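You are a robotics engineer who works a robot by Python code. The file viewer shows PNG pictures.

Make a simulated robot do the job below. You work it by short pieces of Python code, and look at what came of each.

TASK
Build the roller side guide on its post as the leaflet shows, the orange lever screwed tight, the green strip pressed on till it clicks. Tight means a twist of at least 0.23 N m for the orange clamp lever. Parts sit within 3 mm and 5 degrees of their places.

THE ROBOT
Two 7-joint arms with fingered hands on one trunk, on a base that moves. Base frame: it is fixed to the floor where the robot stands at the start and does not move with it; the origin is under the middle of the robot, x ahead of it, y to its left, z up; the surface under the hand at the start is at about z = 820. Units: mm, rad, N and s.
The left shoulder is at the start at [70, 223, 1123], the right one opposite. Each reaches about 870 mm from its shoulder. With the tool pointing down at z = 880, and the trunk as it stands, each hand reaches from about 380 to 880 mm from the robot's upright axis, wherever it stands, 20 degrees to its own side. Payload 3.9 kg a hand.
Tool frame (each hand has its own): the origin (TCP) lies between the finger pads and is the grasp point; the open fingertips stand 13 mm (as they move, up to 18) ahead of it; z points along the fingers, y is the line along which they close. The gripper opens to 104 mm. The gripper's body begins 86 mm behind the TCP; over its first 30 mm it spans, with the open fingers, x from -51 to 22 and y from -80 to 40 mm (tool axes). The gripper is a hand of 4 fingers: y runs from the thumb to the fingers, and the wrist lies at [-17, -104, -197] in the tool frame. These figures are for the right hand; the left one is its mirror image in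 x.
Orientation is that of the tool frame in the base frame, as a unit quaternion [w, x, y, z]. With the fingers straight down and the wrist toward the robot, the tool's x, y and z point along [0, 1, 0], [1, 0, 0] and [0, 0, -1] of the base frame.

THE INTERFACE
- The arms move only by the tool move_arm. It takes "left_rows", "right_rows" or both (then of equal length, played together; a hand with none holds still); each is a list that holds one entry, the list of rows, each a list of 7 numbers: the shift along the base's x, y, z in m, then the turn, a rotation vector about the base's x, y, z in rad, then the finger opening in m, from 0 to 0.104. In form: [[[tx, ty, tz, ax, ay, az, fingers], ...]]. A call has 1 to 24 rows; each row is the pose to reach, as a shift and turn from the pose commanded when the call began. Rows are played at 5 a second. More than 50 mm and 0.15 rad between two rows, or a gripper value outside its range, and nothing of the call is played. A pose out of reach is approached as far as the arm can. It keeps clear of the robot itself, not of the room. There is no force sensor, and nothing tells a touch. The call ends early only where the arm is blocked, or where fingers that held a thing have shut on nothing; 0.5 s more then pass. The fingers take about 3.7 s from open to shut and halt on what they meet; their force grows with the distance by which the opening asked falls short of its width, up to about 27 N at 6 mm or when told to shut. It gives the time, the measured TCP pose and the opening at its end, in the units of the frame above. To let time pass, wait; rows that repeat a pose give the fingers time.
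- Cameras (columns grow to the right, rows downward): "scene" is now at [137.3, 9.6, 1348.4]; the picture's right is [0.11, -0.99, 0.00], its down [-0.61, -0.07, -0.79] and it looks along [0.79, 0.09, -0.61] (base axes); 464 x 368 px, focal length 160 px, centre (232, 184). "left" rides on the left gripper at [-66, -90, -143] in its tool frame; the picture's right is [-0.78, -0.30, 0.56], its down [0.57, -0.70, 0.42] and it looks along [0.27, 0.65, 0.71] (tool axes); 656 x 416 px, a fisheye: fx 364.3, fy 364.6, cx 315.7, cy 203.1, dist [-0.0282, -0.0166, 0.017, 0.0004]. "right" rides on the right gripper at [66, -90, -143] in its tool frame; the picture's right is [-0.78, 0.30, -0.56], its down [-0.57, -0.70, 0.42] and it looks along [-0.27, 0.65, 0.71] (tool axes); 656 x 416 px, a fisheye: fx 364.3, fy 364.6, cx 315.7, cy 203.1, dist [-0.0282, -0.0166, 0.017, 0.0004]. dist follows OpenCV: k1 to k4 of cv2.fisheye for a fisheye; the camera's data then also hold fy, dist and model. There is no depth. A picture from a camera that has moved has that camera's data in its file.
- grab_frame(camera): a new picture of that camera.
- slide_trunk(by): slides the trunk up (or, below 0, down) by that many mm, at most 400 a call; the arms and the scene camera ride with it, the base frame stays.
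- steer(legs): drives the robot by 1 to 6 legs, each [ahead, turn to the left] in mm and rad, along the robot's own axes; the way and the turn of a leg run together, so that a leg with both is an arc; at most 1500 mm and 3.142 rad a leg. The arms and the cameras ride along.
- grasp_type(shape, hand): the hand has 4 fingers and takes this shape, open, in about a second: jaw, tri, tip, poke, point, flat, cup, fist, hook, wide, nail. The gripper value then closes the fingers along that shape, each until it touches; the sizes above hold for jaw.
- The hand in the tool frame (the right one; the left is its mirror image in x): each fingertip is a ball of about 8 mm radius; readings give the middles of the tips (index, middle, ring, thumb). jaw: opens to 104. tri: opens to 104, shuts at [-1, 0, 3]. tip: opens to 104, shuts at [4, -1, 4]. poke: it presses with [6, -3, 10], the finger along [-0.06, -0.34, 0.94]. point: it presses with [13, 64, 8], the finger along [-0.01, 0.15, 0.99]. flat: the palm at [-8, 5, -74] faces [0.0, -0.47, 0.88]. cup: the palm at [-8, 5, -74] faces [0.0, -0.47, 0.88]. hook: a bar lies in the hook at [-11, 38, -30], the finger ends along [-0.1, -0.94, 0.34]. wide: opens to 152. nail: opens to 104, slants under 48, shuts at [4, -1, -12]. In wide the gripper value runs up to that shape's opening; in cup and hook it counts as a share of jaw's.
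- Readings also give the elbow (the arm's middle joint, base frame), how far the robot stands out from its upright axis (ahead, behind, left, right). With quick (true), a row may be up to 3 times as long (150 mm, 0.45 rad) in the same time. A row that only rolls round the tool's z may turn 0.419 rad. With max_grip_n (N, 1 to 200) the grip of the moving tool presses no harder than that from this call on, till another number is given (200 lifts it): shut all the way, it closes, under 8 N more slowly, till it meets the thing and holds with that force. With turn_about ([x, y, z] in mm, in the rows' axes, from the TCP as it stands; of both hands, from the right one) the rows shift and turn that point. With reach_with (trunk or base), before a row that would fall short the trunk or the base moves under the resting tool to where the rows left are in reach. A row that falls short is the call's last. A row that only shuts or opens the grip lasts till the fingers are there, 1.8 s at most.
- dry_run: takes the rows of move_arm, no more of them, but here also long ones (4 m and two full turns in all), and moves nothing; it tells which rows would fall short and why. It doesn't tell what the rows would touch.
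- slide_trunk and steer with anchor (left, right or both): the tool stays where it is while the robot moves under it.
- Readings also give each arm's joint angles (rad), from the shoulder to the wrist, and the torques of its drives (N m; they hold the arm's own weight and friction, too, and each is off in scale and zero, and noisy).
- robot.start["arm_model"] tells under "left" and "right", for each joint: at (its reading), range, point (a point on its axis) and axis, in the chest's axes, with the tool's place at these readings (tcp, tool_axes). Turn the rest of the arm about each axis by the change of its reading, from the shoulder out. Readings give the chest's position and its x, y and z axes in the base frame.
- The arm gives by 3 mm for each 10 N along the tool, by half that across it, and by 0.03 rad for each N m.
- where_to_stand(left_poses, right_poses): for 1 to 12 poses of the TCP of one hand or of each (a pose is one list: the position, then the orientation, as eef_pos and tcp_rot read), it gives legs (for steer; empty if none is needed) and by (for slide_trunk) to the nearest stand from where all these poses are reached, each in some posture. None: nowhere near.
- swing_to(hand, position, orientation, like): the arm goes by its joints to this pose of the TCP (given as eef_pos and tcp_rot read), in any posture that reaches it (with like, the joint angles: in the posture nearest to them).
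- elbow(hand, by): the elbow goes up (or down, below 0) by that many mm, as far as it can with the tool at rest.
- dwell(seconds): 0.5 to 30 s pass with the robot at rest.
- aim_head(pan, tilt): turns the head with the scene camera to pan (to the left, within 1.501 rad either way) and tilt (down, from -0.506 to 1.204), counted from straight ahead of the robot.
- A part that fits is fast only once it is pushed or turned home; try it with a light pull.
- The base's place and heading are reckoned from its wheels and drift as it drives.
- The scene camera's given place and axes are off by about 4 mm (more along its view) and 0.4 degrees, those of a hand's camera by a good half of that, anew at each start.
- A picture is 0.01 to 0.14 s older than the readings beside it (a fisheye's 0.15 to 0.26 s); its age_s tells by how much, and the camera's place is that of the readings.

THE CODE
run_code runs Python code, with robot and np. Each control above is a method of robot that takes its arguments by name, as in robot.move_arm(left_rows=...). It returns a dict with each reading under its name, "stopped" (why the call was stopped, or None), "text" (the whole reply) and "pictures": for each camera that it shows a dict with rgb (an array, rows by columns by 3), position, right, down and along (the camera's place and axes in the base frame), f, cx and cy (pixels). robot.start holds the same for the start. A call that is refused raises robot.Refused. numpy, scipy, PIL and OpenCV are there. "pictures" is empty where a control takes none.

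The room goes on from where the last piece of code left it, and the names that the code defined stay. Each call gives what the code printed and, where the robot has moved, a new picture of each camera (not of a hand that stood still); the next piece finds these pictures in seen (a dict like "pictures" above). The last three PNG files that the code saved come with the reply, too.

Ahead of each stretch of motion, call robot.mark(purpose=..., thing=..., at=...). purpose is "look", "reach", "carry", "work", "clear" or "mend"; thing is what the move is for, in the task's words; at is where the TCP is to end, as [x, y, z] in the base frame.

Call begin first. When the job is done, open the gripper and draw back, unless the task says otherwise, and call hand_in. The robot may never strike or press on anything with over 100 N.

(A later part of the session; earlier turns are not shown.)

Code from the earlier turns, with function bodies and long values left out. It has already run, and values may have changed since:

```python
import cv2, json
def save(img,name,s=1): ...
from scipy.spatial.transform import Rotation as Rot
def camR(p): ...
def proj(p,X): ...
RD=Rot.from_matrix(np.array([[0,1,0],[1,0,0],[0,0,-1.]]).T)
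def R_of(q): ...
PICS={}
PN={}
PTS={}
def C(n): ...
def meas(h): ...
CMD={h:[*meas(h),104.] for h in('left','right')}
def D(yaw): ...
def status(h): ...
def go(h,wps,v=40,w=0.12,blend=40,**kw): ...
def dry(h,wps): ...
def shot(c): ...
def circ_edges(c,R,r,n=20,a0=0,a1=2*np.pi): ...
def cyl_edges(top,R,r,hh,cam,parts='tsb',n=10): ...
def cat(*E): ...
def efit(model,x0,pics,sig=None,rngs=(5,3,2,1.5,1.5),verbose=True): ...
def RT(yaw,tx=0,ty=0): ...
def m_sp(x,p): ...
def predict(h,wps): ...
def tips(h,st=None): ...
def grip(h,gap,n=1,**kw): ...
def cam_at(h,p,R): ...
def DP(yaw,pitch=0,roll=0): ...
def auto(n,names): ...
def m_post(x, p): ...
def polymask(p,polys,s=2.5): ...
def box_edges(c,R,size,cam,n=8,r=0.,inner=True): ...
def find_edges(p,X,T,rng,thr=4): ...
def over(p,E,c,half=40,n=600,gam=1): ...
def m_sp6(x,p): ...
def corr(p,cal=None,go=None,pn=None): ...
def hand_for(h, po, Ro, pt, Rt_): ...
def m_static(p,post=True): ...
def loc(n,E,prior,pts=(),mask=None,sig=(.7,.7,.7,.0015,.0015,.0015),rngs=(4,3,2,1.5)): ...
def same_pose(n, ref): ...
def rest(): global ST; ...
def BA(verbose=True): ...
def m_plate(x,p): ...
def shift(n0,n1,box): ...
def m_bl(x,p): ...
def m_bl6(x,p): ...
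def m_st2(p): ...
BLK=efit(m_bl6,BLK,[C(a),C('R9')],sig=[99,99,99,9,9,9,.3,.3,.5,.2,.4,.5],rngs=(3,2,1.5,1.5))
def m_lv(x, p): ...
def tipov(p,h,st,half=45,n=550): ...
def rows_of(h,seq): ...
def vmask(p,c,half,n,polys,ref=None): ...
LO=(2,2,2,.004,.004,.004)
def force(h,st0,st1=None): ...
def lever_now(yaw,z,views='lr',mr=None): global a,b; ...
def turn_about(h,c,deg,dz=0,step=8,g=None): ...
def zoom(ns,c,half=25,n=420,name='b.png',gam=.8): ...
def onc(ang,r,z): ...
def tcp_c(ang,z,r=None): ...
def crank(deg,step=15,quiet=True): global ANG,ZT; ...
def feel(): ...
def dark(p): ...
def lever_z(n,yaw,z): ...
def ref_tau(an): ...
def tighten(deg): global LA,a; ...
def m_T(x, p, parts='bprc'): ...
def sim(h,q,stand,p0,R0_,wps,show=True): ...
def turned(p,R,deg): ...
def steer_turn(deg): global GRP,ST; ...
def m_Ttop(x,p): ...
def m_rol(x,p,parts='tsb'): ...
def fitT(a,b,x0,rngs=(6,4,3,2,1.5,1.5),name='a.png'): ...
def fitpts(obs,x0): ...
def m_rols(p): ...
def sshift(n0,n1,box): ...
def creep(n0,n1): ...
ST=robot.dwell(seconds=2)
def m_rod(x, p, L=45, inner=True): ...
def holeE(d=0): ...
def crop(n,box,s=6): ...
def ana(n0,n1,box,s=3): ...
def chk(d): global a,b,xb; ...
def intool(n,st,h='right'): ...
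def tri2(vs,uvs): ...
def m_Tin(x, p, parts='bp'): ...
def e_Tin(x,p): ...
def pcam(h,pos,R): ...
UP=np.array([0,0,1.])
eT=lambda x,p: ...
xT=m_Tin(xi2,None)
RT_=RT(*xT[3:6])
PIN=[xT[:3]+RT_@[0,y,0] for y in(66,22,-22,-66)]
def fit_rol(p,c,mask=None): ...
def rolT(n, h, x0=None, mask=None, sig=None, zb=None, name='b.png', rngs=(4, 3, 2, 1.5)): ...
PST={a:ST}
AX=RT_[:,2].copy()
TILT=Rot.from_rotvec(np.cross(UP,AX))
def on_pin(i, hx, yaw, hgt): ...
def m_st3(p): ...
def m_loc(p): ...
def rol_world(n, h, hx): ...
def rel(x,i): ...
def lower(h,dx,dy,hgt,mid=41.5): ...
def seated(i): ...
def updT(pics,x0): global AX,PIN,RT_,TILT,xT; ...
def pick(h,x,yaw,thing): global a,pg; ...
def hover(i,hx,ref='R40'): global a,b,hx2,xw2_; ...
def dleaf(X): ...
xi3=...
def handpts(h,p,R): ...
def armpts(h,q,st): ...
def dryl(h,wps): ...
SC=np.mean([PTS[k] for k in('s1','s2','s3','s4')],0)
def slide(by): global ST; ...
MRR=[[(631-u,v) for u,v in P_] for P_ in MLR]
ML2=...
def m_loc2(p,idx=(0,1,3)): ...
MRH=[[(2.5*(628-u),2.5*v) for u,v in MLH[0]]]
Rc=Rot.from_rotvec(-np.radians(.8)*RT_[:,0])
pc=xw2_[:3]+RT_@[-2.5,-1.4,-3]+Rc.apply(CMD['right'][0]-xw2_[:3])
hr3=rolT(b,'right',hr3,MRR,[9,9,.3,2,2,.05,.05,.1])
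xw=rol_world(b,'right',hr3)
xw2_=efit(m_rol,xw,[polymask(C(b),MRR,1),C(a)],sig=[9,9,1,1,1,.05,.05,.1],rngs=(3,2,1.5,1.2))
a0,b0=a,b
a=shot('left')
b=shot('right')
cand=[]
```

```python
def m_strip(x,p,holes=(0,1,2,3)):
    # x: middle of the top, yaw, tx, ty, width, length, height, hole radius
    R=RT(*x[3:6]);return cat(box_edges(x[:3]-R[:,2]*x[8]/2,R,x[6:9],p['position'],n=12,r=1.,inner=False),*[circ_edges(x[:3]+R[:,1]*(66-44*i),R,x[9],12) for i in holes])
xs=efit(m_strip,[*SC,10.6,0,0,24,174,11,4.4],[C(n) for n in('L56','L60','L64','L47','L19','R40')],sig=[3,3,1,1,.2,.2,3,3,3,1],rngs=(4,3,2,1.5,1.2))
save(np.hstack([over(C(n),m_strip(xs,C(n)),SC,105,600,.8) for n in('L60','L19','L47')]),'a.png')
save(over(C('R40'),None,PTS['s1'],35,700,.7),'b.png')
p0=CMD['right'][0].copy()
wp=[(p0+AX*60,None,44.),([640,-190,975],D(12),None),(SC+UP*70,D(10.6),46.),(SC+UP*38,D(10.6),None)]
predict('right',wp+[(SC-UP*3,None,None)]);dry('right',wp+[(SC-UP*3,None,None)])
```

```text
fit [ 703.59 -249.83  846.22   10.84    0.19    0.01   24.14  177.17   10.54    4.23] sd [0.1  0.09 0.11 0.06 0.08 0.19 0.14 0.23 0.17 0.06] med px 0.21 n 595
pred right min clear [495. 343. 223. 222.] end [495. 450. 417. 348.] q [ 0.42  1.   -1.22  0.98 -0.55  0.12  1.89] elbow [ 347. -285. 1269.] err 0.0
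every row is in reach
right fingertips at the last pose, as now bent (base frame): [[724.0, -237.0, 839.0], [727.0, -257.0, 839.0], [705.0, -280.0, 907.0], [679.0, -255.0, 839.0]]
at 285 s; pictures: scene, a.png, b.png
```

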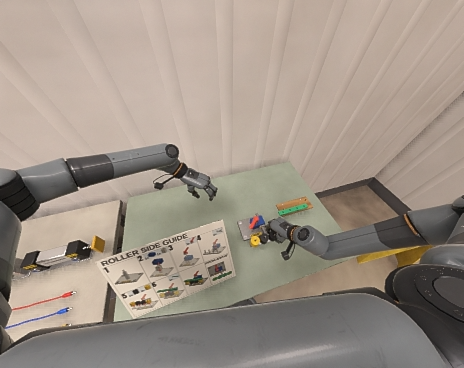

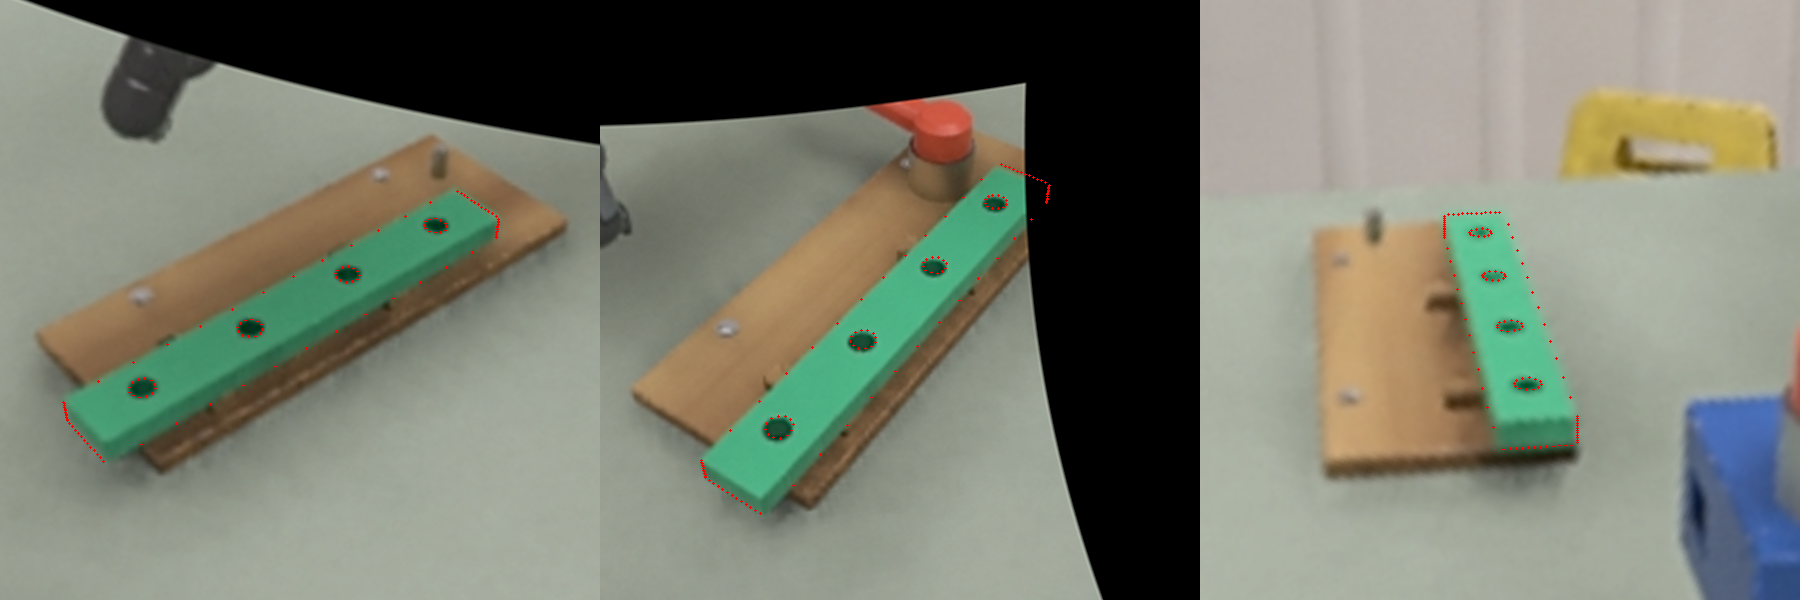

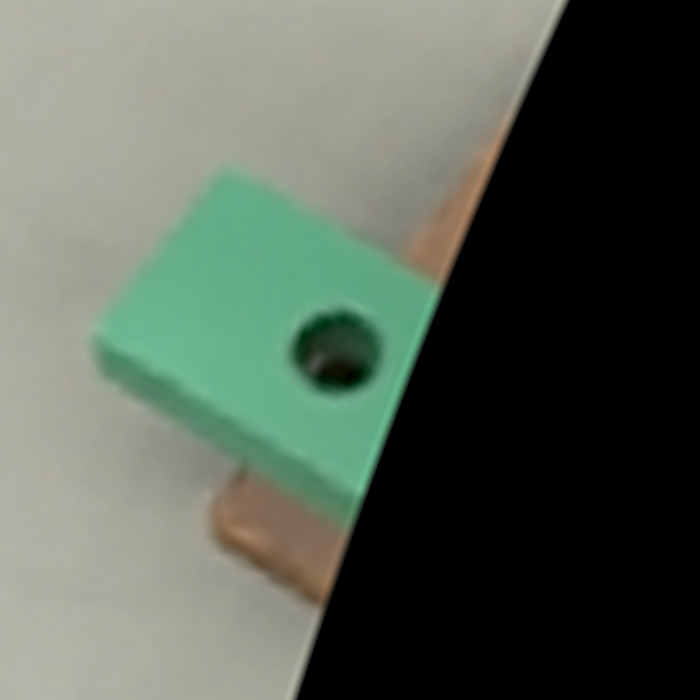

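```python
robot.mark(purpose='clear',thing='black roller',at=(p0+AX*60).round(1).tolist())
grip('right',42.,quiet=True);print(ST['right_finger_gap'])
if ST['right_finger_gap']>37:
    robot.mark(purpose='reach',thing='green strip',at=(SC-UP*2).round(1).tolist())
    wp=[(p0+AX*65,None,42.),([640,-190,978],D(12),None),(SC+UP*70,D(10.8),42.),(SC+UP*36,D(10.8),None)]
    go('right',wp,v=32,blend=18);rest();a0=a;a=shot('left');b=shot('right');PST[b]=ST;PN[a]=same_pose(a,a0)
    save(over(C(a),cat(*[m_rol(seated(i),C(a)) for i in range(4)]),PIN[2]+UP*25,90,700,.7),'a.png')
    praw=corr(PICS[b],pn=np.zeros(6))
    xs2=efit(m_strip,xs,[dark(praw)],sig=[5,5,.7,2,.2,.2,.1,.3,.1,.1],rngs=(7,5,3,2,1.5))
    save(over(praw,m_strip(xs2,praw),SC,105,900,.8),'b.png')
```

```text
41.4
right t 289.1 stopped None pos [ 703.8 -250.9  881.4] ypr [10.71 -0.25  0.06] err [-0.2 -0.7 -0.5] [ 0.1  -0.23 -0.09] gap 41.1
   tips [[9.3, 29.1, 3.9], [-11.0, 28.2, 3.6], [-29.6, -7.5, -53.7], [-0.3, -30.4, 2.5]]
   q [ 0.476  1.138 -1.306  1.136 -0.604  0.093  2.032] tau [11.85, 10.18, 6.16, 1.04, 0.4, -0.37, 0.0] elbow [346.9, -303.3, 1308.5] chest [ 169.5  161.1 1424.7   -0.8] clear [510. 463. 419. 350.]
pic L70
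pic R55
fit [ 701.98 -251.45  847.13   10.51   -0.01   -0.05   24.26  176.73   10.56    4.47] sd [0.17 0.08 0.3  0.09 0.15 0.2  0.1  0.24 0.1  0.06] med px 0.20 n 92
at 290 s; pictures: scene, right, a.png, b.png
```

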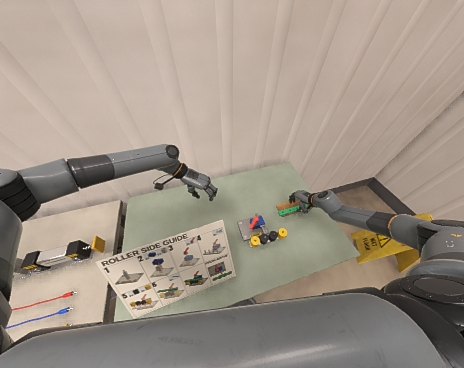

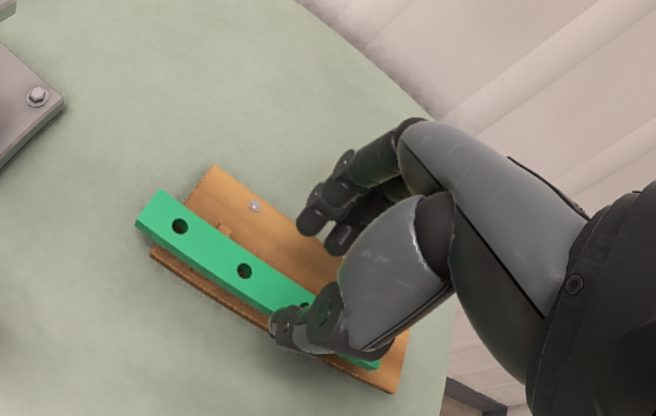

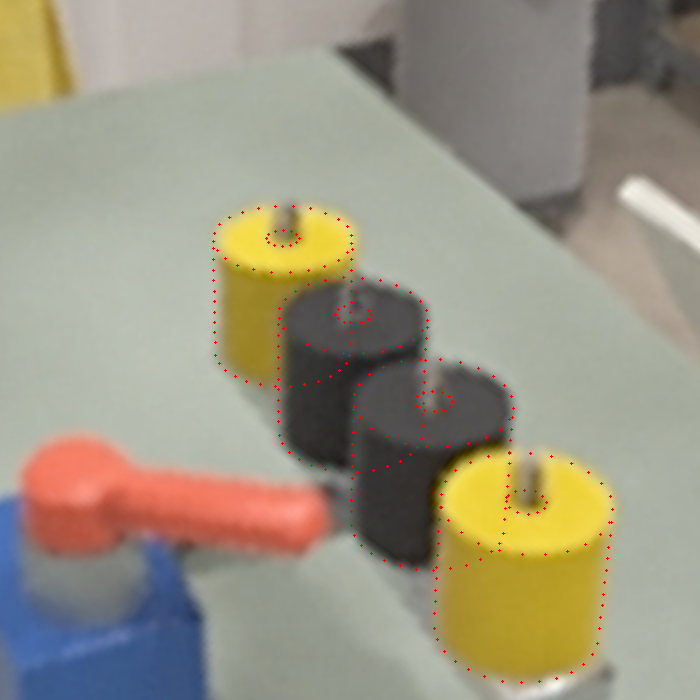

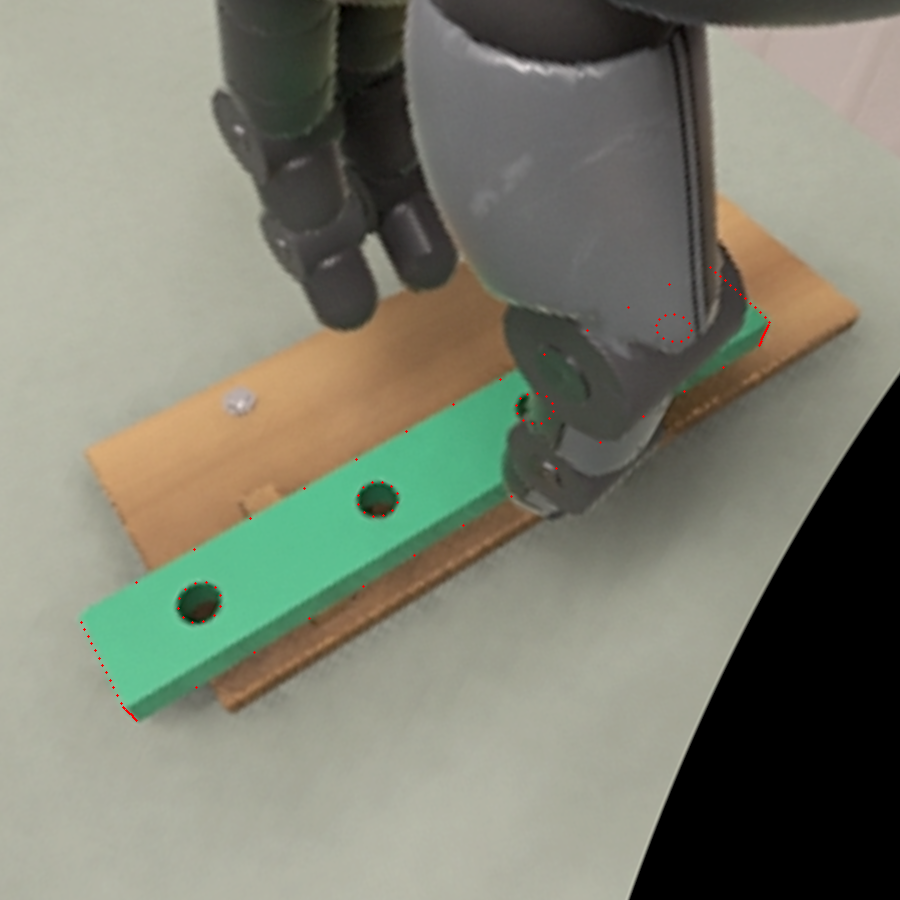

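```python
Rg=D(10.6);pg=np.array([702.3,-251.7,844.3])+Rg.apply([1.2,.8,0])
robot.mark(purpose='reach',thing='green strip',at=pg.round(1).tolist())
go('right',[(pg+UP*20,Rg,42.),(pg,Rg,36.)],v=12,blend=6)
grip('right',4.,max_grip_n=12);rest();status('right');b=shot('right');PST[b]=ST
def in_hand(n,h='right'):
    st=PST[n];p=corr(PICS[n],pn=np.zeros(6));R=(R_of(st[h+'_tcp_rot'])*RD.inv()).as_matrix();t=np.array(st[h+'_eef_pos'])
    p['position']=R.T@(p['position']-t)
    for k in('right','down','along'):p[k]=R.T@np.array(p[k])
    return p
def stripT(n,x0,sig):
    p=in_hand(n);x=efit(m_strip,x0,[dark(p)],sig=sig,rngs=(6,4,3,2,1.5));save(over(p,m_strip(x,p),x[:3],105,900,.7),'b.png');return x
hs=stripT(b,[-1,-1,846.5-meas('right')[0][2],0,0,0,*xs2[6:]],[5,5,.5,2,.3,.3,.05,.1,.05,.05])
```

```text
right t 290.9 stopped None pos [ 701.3 -250.3  842.7] ypr [10.71 -0.25  0.06] err [-1.6  0.1 -1.6] [ 0.1  -0.23  0.11] gap 36.2
   tips [[9.5, 25.7, 3.8], [-11.0, 24.2, 3.9], [-29.6, -7.5, -53.7], [-0.7, -26.6, 3.5]]
   q [ 0.391  0.99  -1.175  0.972 -0.586  0.133  1.885] tau [10.84, 9.48, 5.59, 1.17, 0.36, -0.28, -0.06] elbow [341.8, -283.3, 1269.3] chest [ 169.6  161.1 1424.7   -0.8] clear [496. 452. 419. 350.]
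right t 292.4 stopped None pos [ 701.2 -250.5  842.9] ypr [10.71 -0.25  0.06] err [-1.7 -0.1 -1.4] [ 0.1  -0.23  0.11] gap 18.6
   tips [[8.3, 17.6, 3.3], [-10.5, 16.0, 3.9], [-29.6, -6.9, -58.8], [-0.4, -18.6, 3.3]]
   q [ 0.391  0.99  -1.175  0.974 -0.586  0.131  1.885] tau [11.42, 9.5, 5.47, 0.86, 0.35, -0.24, -0.02] elbow [341.8, -283.3, 1269.3] chest [ 169.5  161.1 1424.7   -0.8] clear [496. 452. 418. 349.]
right t 292.9 stopped None pos [ 701.2 -250.4  842.8] ypr [10.71 -0.25  0.06] err [-1.7 -0.  -1.5] [ 0.1  -0.23  0.11] gap 18.3
   tips [[8.7, 15.7, 3.9], [-10.5, 16.0, 3.9], [-29.9, -6.3, -63.2], [-0.4, -18.6, 3.3]]
   q [ 0.391  0.99  -1.175  0.974 -0.586  0.131  1.885] tau [11.03, 9.56, 5.56, 0.92, 0.36, -0.16, -0.12] elbow [341.8, -283.3, 1269.3] chest [ 169.5  161.1 1424.7   -0.8] clear [496. 452. 418. 349.]
pic R56
fit [ -0.5   -1.18   3.17  -1.37  -0.23  -0.25  24.28 176.64  10.56   4.52] sd [0.11 0.06 0.17 0.09 0.13 0.29 0.05 0.1  0.05 0.04] med px 0.19 n 99
at 293 s; pictures: scene, right, b.png
```

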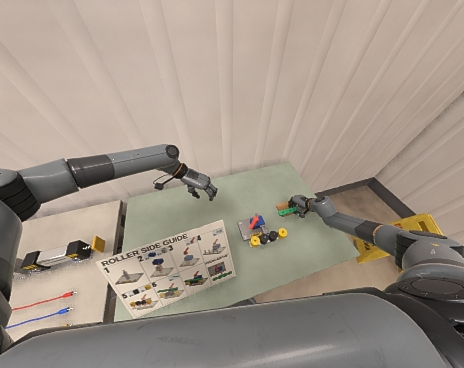

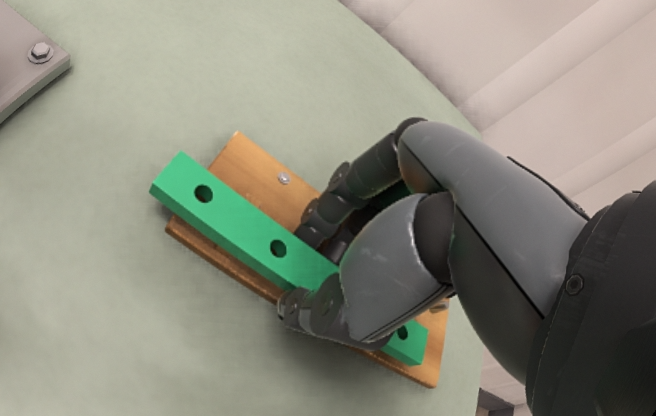

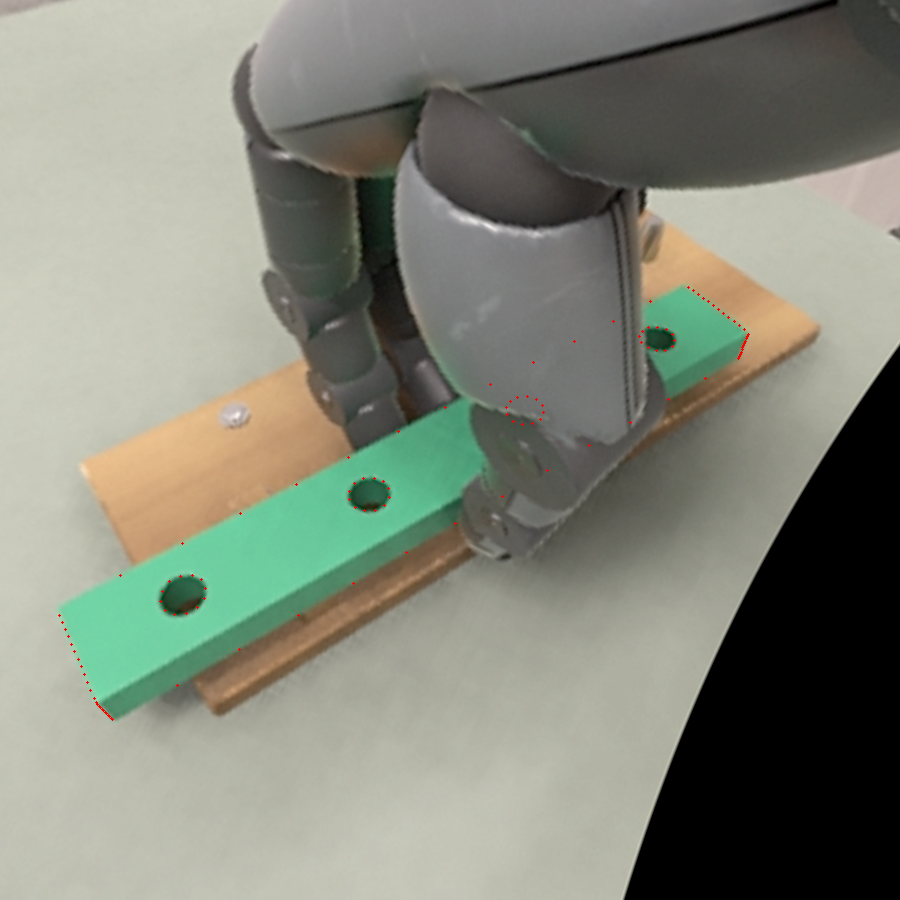

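```python
TC=np.mean(PIN,0)
def over_pins(hx,hgt):
    # TCP pose that puts the strip's underside hgt above the bar
    M=Rot.from_matrix(RT_@RT(*hx[3:6]).T);return np.mean(PIN,0)+AX*(hgt+10.2)-M.apply(hx[:3]),M*RD
pp,Rp=over_pins(hs,54.5);pp+=[-1,-1,0]
wp=[(pg+UP*50,None,None),([680,-215,985],Rp,None),(pp+[20,-22,32],Rp,None),(pp+UP*15,Rp,None),(pp,Rp,None)]
predict('right',wp+[(pp-UP*15,None,None)]);dry('right',wp+[(pp-UP*15,None,None)])
robot.mark(purpose='carry',thing='green strip',at=over_pins(hs,41)[0].round(1).tolist())
go('right',wp,v=26,w=.1,blend=20);rest()
a0=a;a=shot('left');b=shot('right');PST[b]=ST;PN[a]=same_pose(a,a0)
hs2=stripT(b,hs,[5,5,.5,2,2,1,.05,.1,.05,.05])
save(np.hstack([over(C(n),cat(*[m_rol(seated(i),C(n),'s') for i in range(4)],m_bl6(BLK,C(n))),TC+UP*30,115,850,.7) for n in(a,b)]),'a.png')
```

```text
pred right min clear [501. 310. 197. 188.] end [501. 310. 197. 188.] q [ 0.88  1.33 -2.07  2.12 -0.46 -0.78  2.08] elbow [ 371. -322. 1388.] err 0.0
every row is in reach
right fingertips at the last pose, as now bent (base frame): [[551.0, -40.0, 942.0], [554.0, -59.0, 942.0], [535.0, -82.0, 1009.0], [518.0, -55.0, 942.0]]
right t 296.7 stopped None pos [536.4 -51.1 959.8] ypr [11.61 -0.95 -0.26] err [-0.1  0.  -1.2] [-0.18 -0.18 -0.11] gap 18.3
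   tips [[8.7, 15.7, 3.9], [-10.5, 16.0, 3.9], [-29.8, -5.1, -64.2], [-0.4, -18.6, 3.3]]
   q [ 0.955  1.361 -2.124  2.171 -0.447 -0.789  2.08 ] tau [9.56, 5.86, 3.75, 5.34, -0.97, -0.29, -0.03] elbow [371.4, -322.8, 1402.0] chest [ 168.2  161.7 1424.4   -0.8] clear [507. 315. 200. 194.]
pic L71
pic R57
fit [ -1.77  -1.05   3.56  -1.3   -0.77  -0.93  24.29 176.62  10.56   4.55] sd [0.11 0.06 0.15 0.08 0.12 0.54 0.05 0.09 0.05 0.04] med px 0.14 n 97
at 297 s; pictures: scene, right, b.png, a.png
```

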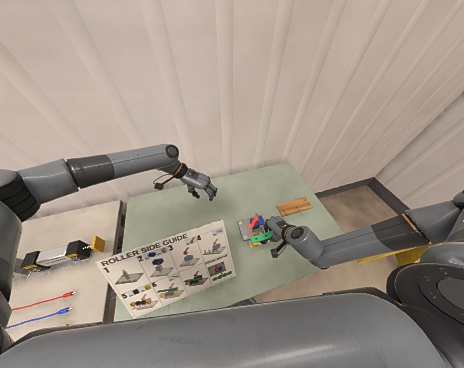

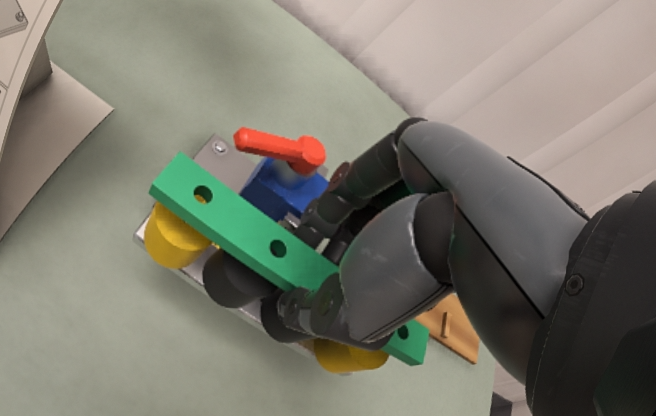

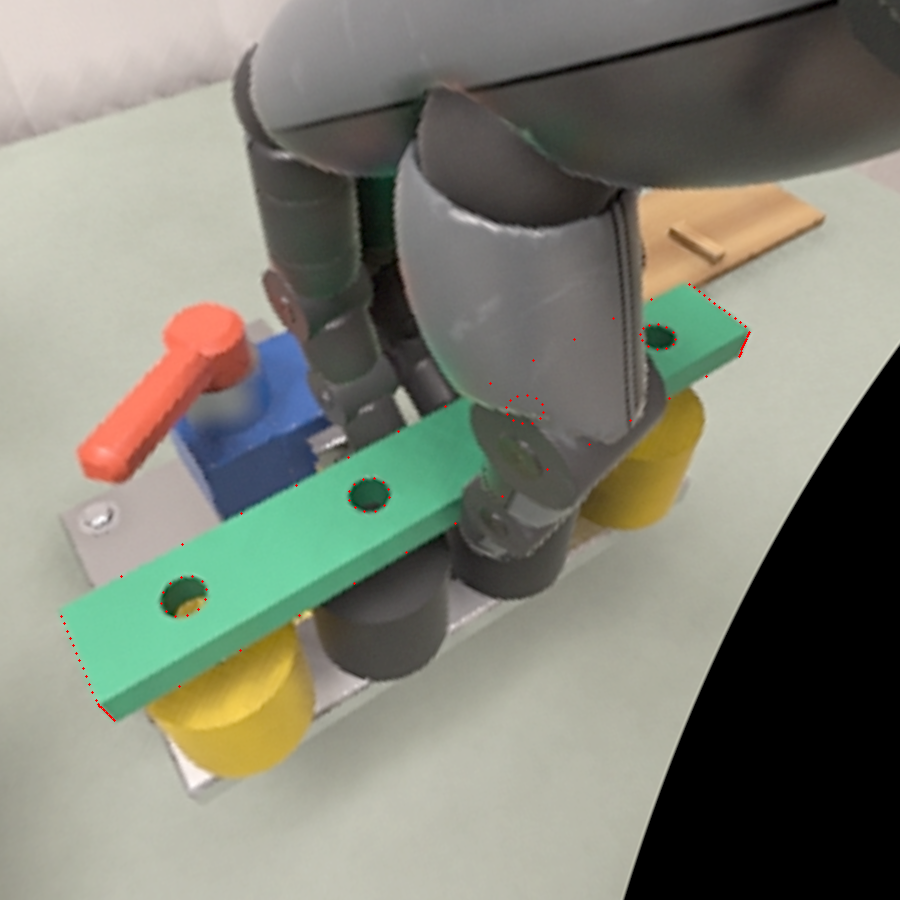

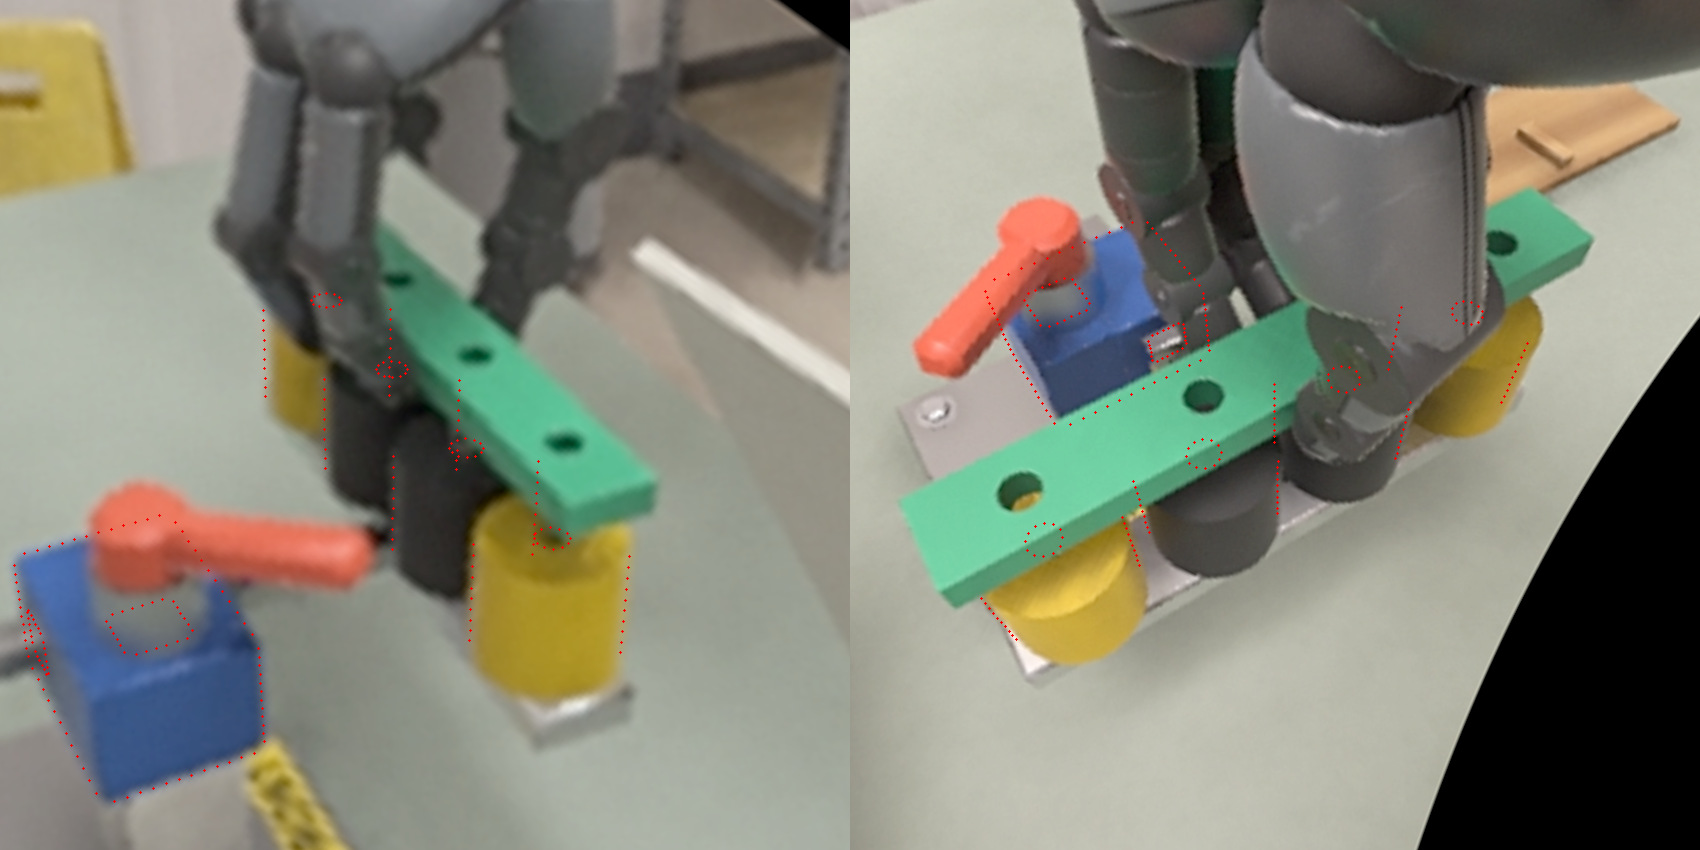

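```python
def hid(X,cam,cs,R,r=18.9,h=35.7,m=1.2):
    # points hidden behind upright cylinders with bottom centres cs
    d=cam-X;d/=np.linalg.norm(d,axis=1)[:,None];out=np.zeros(len(X),bool)
    S=X[:,None]+d[:,None]*np.arange(2,140,2.)[None,:,None]
    for c in cs:
        L=(S-c)@R;out|=((np.hypot(L[...,0],L[...,1])<r+m)&(L[...,2]>-m)&(L[...,2]<h+m)).any(1)
    return out
def e_asm(x,p,idx=(0,1,2,3),pins=(0,1,2,3),vis=True):
    # x: T in the block (6), offsets of the four rollers from their pins (8)
    y=m_Tin(x[:6],p);R=RT(*y[3:6]);o=y[:3];cam=p['position'];P_=[o+R@[0,66-44*i,0] for i in range(4)];cs={i:P_[i]+R@[x[6+2*i],x[7+2*i],0] for i in idx};E=[]
    def add(e,skip=None):
        X,T=e
        if vis:T=T*~hid(X,cam,[c for i,c in cs.items() if i!=skip],R)[:,None]
        E.append((X,T))
    for i in idx:add(cyl_edges(cs[i]+R[:,2]*35.7,R,18.9,35.7,cam,'tsb'),i)
    for i in pins:
        add(cyl_edges(P_[i]+R[:,2]*43.5,R,3.85,6 if i in idx else 42,cam,'s',4 if i in idx else 10),i)
        if np.linalg.norm(cam-P_[i])<260:add(circ_edges(P_[i]+R[:,2]*45.7,R,2.7,8),i)
    add(m_T(y,p,'b'));return cat(*E)
def maskc(p,polys=None,green=False,s=2.5):
    q=polymask(p,polys or [],s)
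    if green:
        g=p['rgb'].astype(int);q['mask']=q['mask']|cv2.dilate(((g[...,1]>g[...,0]*1.35+8)&(g[...,1]>g[...,2])).astype(np.uint8),np.ones((7,7),np.uint8))
    return q
x0=np.array([*xi3,*np.zeros(8)]);SG=[.5,.3,.3,.6,.3,.5]+[.4]*8
ps=[maskc(C('R53'),MRH),maskc(C('R52'),MRH),maskc(C('L66'),ML2)]
xA=efit(lambda x,p:e_asm(x,p,(0,1,3)),x0,ps,sig=SG,rngs=(2.5,1.5,1.2))
loc('L70',m_st2,PN['L70'],mask=ML2,rngs=(2,1.5));loc('L66',m_st2,same_pose('L66','L70'),mask=ML2,rngs=(2,1.5))
xB0=efit(lambda x,p:e_asm(x,p,(0,1,3)),xA,[maskc(C('L66'),ML2)],sig=[.5,.3,.3,.6,.3,.5]+[.05]*8,rngs=(2,1.5,1.2))
xB=efit(e_asm,xA,[maskc(C('L70'),ML2)],sig=[.5,.3,.3,.6,.3,.5]+[.05]*4+[.4,.4,.05,.05],rngs=(2,1.5,1.2))
save(np.hstack([over(C('R53'),e_asm(xA,C('R53'),(0,1,3)),TC+UP*25,100,900,.7),over(C('L70'),e_asm(xB,C('L70')),TC+UP*25,75,900,.7)]),'a.png')
save(np.hstack([ana('L66','L70',(310,60,460,280),5),ana('L70','L71',(310,60,460,280),5)]),'b.png')
```

```text
fit [69.84 -0.5  -0.45 -0.43  1.12 -0.16 -0.47  0.11  0.07  0.54  0.   -0.   -0.93 -0.09] sd [0.11 0.16 0.17 0.11 0.1  0.07 0.12 0.08 0.1  0.07 0.4  0.4  0.21 0.11] med px 0.21 n 599
loc L70 [ 0.49 -1.41 -1.81] [ 0.2  5.7 -3.5] med 0.34 168 []
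loc L66 [ 0.58 -1.62 -1.76] [ 0.6  5.8 -3.9] med 0.30 179 []
fit [70.01 -0.52 -0.57 -0.87  0.96  0.05 -0.45  0.09  0.06  0.54  0.   -0.   -0.92 -0.09] sd [0.15 0.26 0.25 0.11 0.18 0.11 0.05 0.05 0.05 0.05 0.05 0.05 0.05 0.05] med px 0.24 n 208
fit [69.99 -0.58 -0.51 -1.01  1.02  0.18 -0.46  0.09  0.07  0.53 -0.21  0.43 -0.91 -0.09] sd [0.15 0.26 0.24 0.11 0.17 0.12 0.05 0.05 0.05 0.05 0.22 0.3  0.05 0.05] med px 0.22 n 235
at 297 s; pictures: a.png, b.png
```

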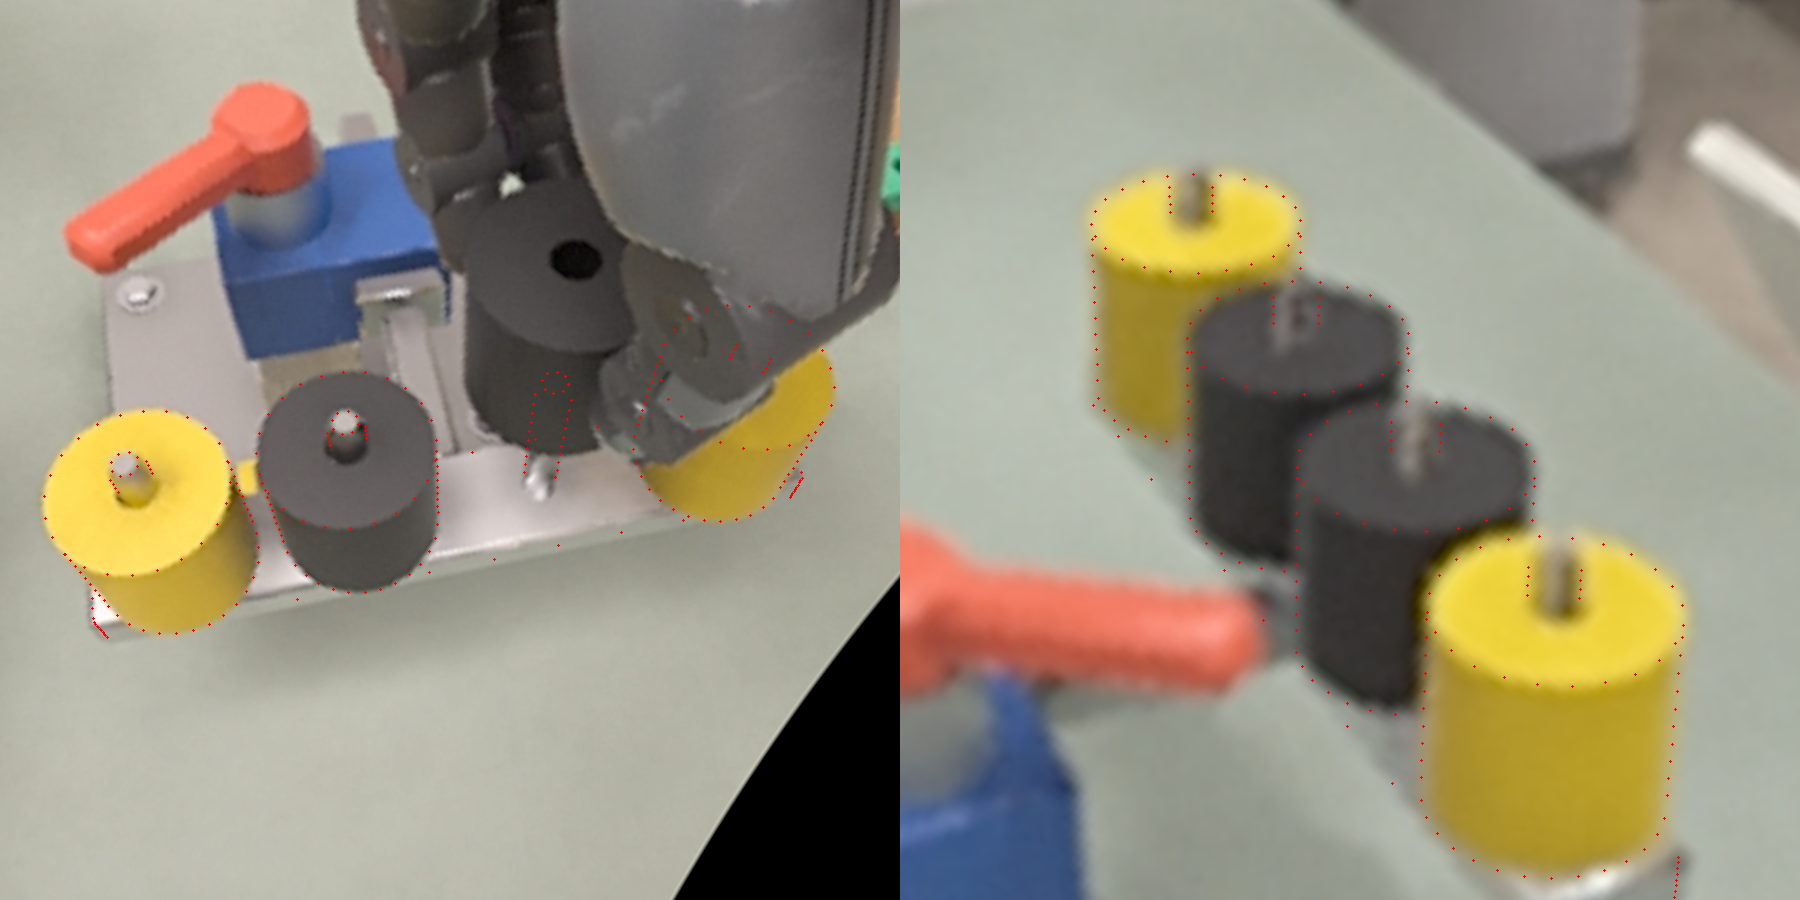

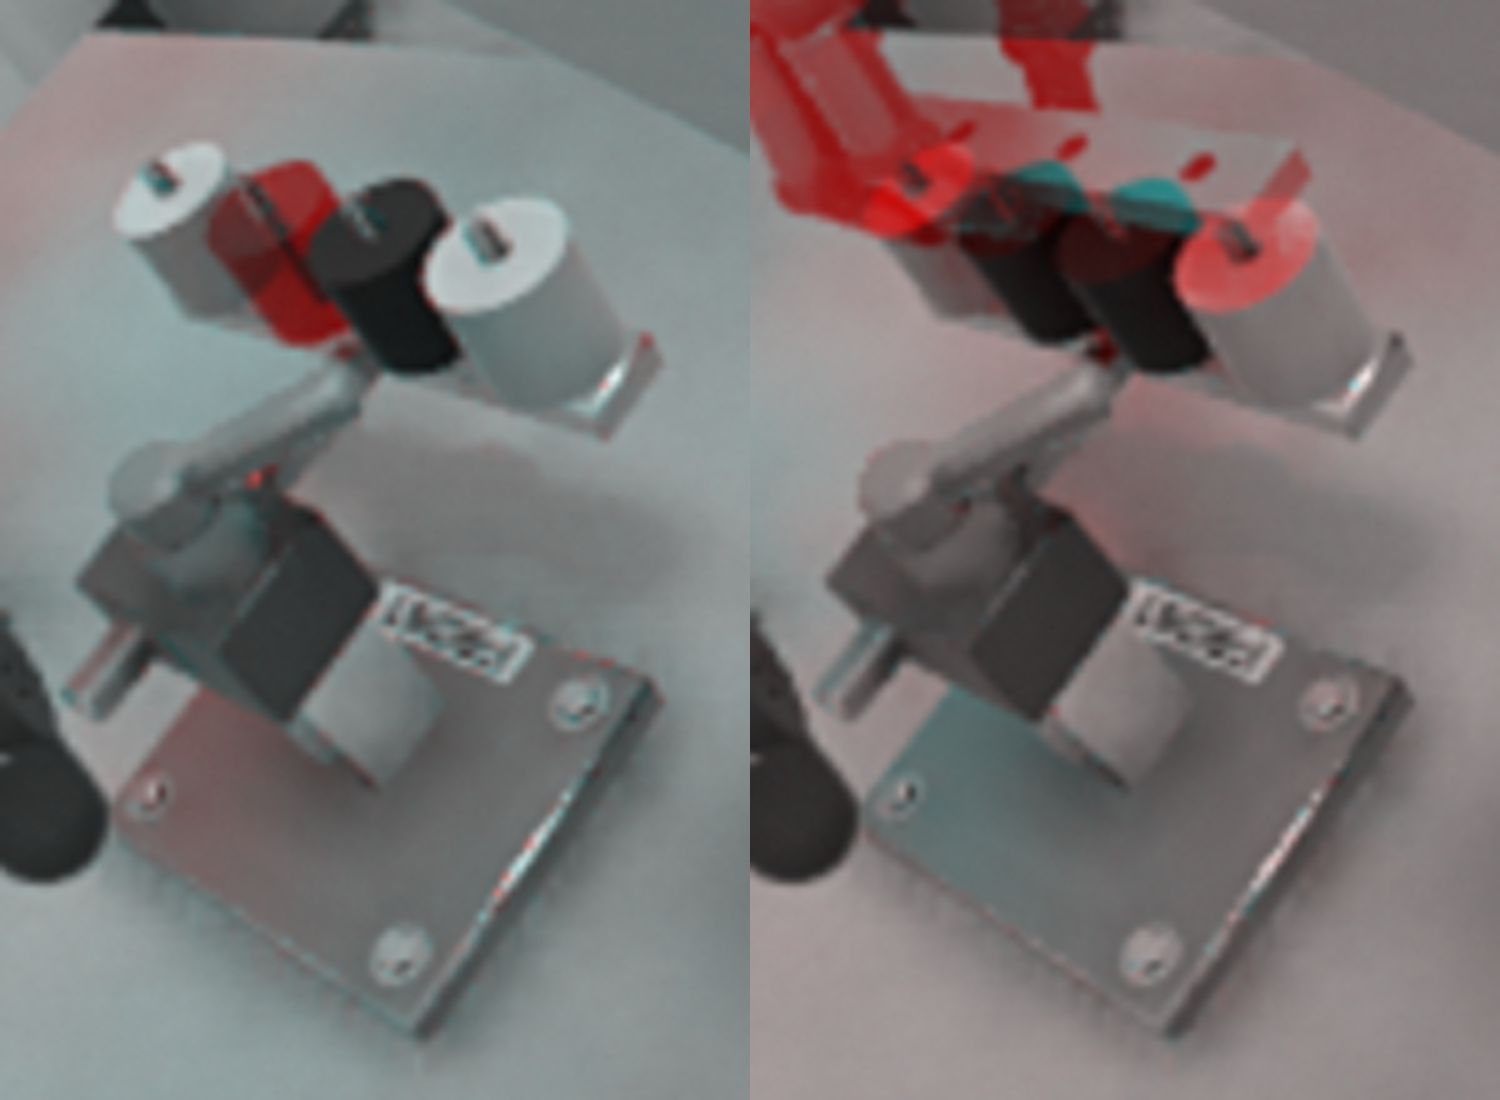

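```python
xAsm=np.array([69.9,-.5,-.5,-.65,1.08,-.05,-.47,.1,.07,.5,-.2,.3,-.65,-.1])
def setT(x):
    global xT,RT_,PIN,AX,TILT,TC
    xT=m_Tin(x[:6],None);RT_=RT(*xT[3:6]);PIN=[xT[:3]+RT_@[0,y,0] for y in(66,22,-22,-66)];AX=RT_[:,2].copy();TILT=Rot.from_rotvec(np.cross(UP,AX));TC=np.mean(PIN,0)
setT(xAsm)
EA=lambda p:cat(e_asm(xAsm,p),m_bl6(BLK,p))
loc('L70',lambda p:cat(EA(p),m_static(p,False)),PN['L70'],mask=ML2,sig=LO,rngs=(2,1.5,1.2))
MRS=[[(2.5*u,2.5*v) for u,v in[(656,170),(420,112),(360,140),(325,175),(295,225),(300,245),(338,270),(310,286),(278,286),(272,322),(285,338),(385,358),(460,310),(530,416),(656,416)]]]
def strip_world(n,hx):
    st=PST[n];M=(R_of(st['right_tcp_rot'])*RD.inv());p0=corr(PICS[n],pn=np.zeros(6));p1=C(n);A=camR(p1)@camR(p0).T
    o=p1['position']+A@(np.array(st['right_eef_pos'])+M.apply(hx[:3])-p0['position']);R=A@M.as_matrix()@RT(*hx[3:6])
    return np.array([*o,np.degrees(np.arctan2(R[1,0],R[0,0])),np.degrees(-R[1,2]),np.degrees(R[0,2]),*hx[6:]])
def srel(x):
    R=RT(*x[3:6]);d=np.array([RT_.T@(x[:3]+R@[0,66-44*i,-10.2]-PIN[i]) for i in range(4)]);rv=np.degrees(Rot.from_matrix(RT_.T@R).as_rotvec())
    print('holes vs pins',d[[0,3]].round(2).tolist(),'mean',d.mean(0).round(2),'rot',rv.round(2));return d.mean(0),rv
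def smeas(new=True):
    global a,b,hs2,xsw
    if new:
        a=shot('left');b=shot('right');PST[b]=ST;hs2=stripT(b,hs2,[5,5,.5,2,2,1,.05,.1,.05,.05])
    PN[a]=same_pose(a,'L70')
    keep=PICS[b]['rgb'];gm=maskc(C(b),None,True)['mask']
    def Eb(p):
        X,T=cat(e_asm(xAsm,p,pins=()),m_bl6(BLK,p));uv=np.clip(proj(p,X).round().astype(int),0,[655,415]);return X,T*(gm[uv[:,1],uv[:,0]]==0)[:,None]
    pb=loc(b,Eb,np.zeros(6),mask=MRS,sig=(1.5,1.5,1,.004,.004,.004),rngs=(4,3,2,1.5,1.2))
    x=strip_world(b,hs2);srel(x)
    xsw=efit(m_strip,x,[dark(C(b)),C(a)],sig=[5,5,2,2,2,1,.05,.1,.05,.05],rngs=(2,1.5,1.2));r=srel(xsw)
    save(np.hstack([over(C(n),cat(E_(C(n)),m_strip(xsw,C(n))),TC+UP*30,hf,900,.7) for n,E_,hf in((a,EA,80),(b,Eb,115))]),'a.png');return r
dS,rS=smeas(False)
```

```text
loc L70 [-0.19 -0.3  -1.65] [-0.7  6.6 -0.5] med 0.23 384 []
loc R57 [ 1.6   1.26 -0.08] [-0.7  2.7  1.3] med 0.25 162 []
holes vs pins [[-1.28, 0.13, 52.02], [-0.5, 0.15, 54.18]] mean [-0.89  0.14 53.1 ] rot [-0.94 -0.67  0.34]
fit [536.15 -51.41 963.22  10.55  -0.32  -1.84  24.29 176.55  10.55   4.53] sd [0.07 0.06 0.08 0.06 0.11 0.53 0.05 0.09 0.05 0.04] med px 0.19 n 191
holes vs pins [[-1.72, 0.12, 52.84], [-0.57, 0.13, 54.21]] mean [-1.14  0.13 53.53] rot [-0.59 -0.67  0.51]
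at 297 s; pictures: a.png
```

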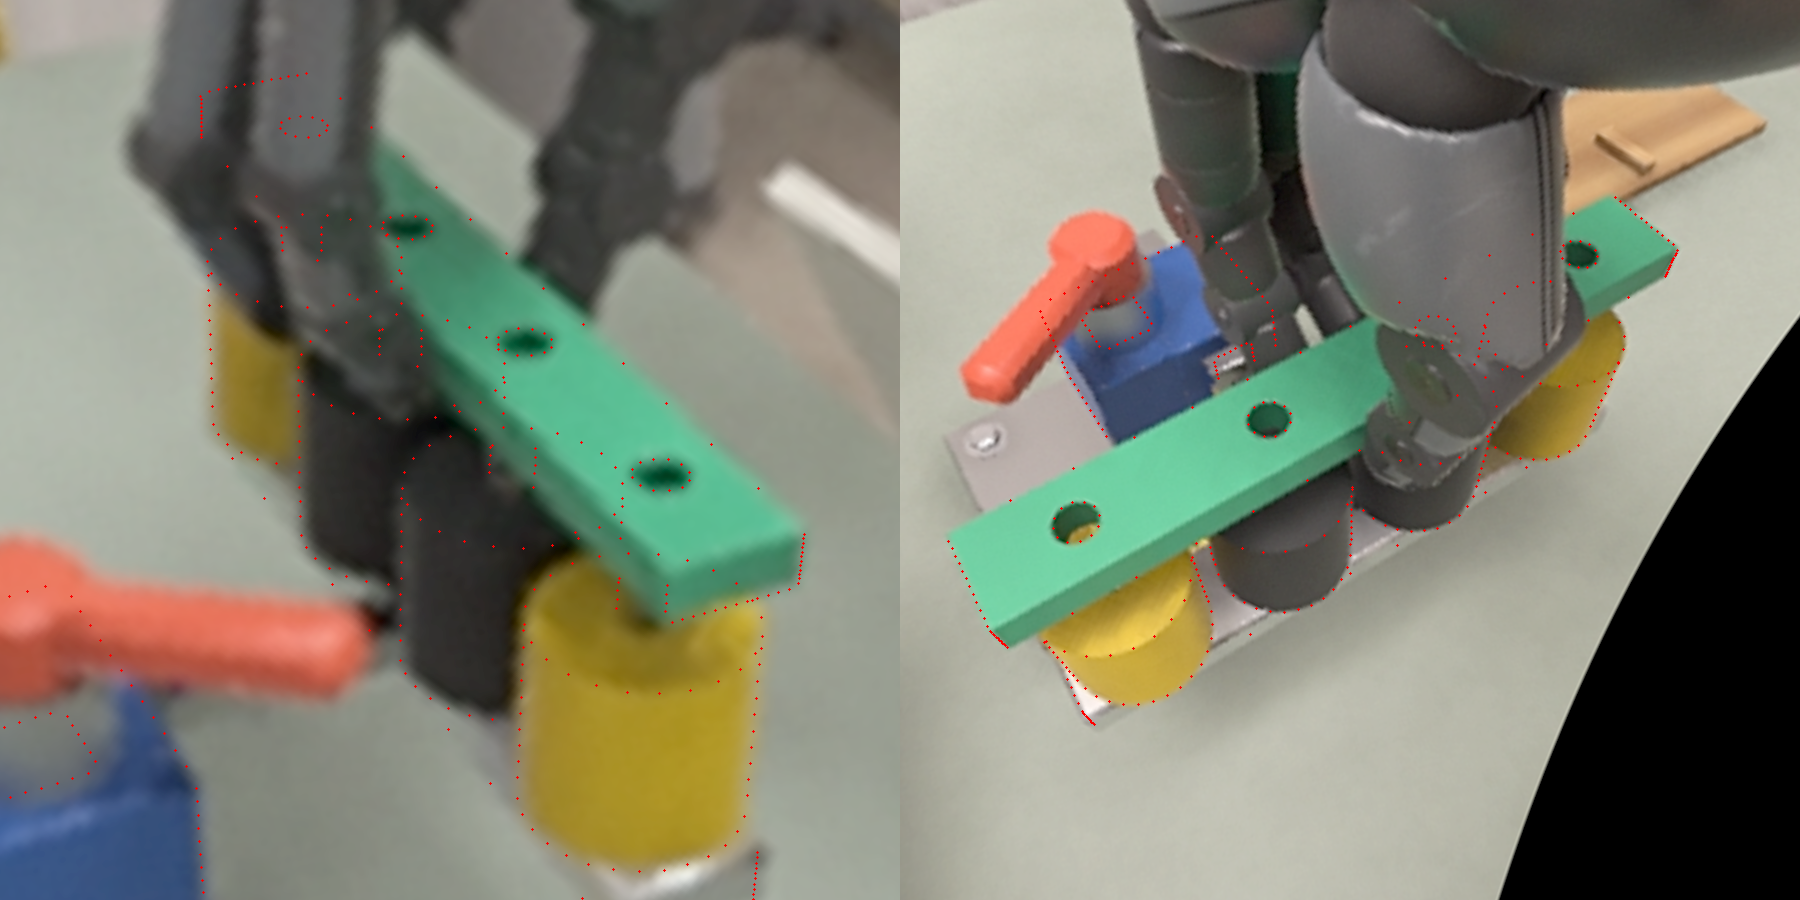

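```python
def scorr(d,rv,hgt,k=(1,.5,1)):
    c=TC+RT_@d;Rc=Rot.from_rotvec(RT_@(-np.radians(rv)*k));return TC+AX*hgt+Rc.apply(CMD['right'][0]-c),Rc*CMD['right'][1]
p1,R1=scorr(dS,np.array([-.7,-.67,.46]),48.5)
go('right',[(p1,R1,None)],v=2.6,blend=1);rest();dS,rS=smeas()
```

```text
right t 298.1 stopped None pos [538.8 -52.  955.3] ypr [11.12 -0.69  0.42] err [ 1.  -0.9 -0.7] [-0.2  -0.24 -0.15] gap 18.3
   tips [[8.7, 15.7, 3.9], [-10.5, 16.0, 3.9], [-29.8, -5.1, -64.2], [-0.4, -18.6, 3.3]]
   q [ 0.946  1.353 -2.115  2.15  -0.443 -0.771  2.096] tau [9.11, 5.31, 4.0, 4.39, -0.81, -0.54, 0.07] elbow [373.5, -322.3, 1400.7] chest [ 168.2  161.9 1424.4   -0.8] clear [505. 314. 200. 192.]
pic L72
pic R58
fit [ -1.1    0.23   3.2   -1.27  -0.73  -0.9   24.29 176.59  10.56   4.57] sd [0.1  0.06 0.14 0.07 0.12 0.52 0.05 0.09 0.05 0.04] med px 0.13 n 96
loc R58 [ 0.81  0.27 -0.02] [-0.3  2.2  0.3] med 0.26 170 []
holes vs pins [[0.71, -0.58, 48.25], [0.29, -0.58, 48.77]] mean [ 0.5  -0.58 48.51] rot [-0.23 -0.39 -0.18]
fit [537.91 -51.88 958.45   9.9    0.08  -1.48  24.29 176.49  10.55   4.55] sd [0.07 0.05 0.08 0.05 0.11 0.53 0.05 0.09 0.05 0.04] med px 0.19 n 198
holes vs pins [[0.54, -0.55, 48.57], [0.2, -0.55, 48.86]] mean [ 0.37 -0.55 48.72] rot [-0.13 -0.4  -0.15]
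at 299 s; pictures: scene, right, b.png, a.png
```

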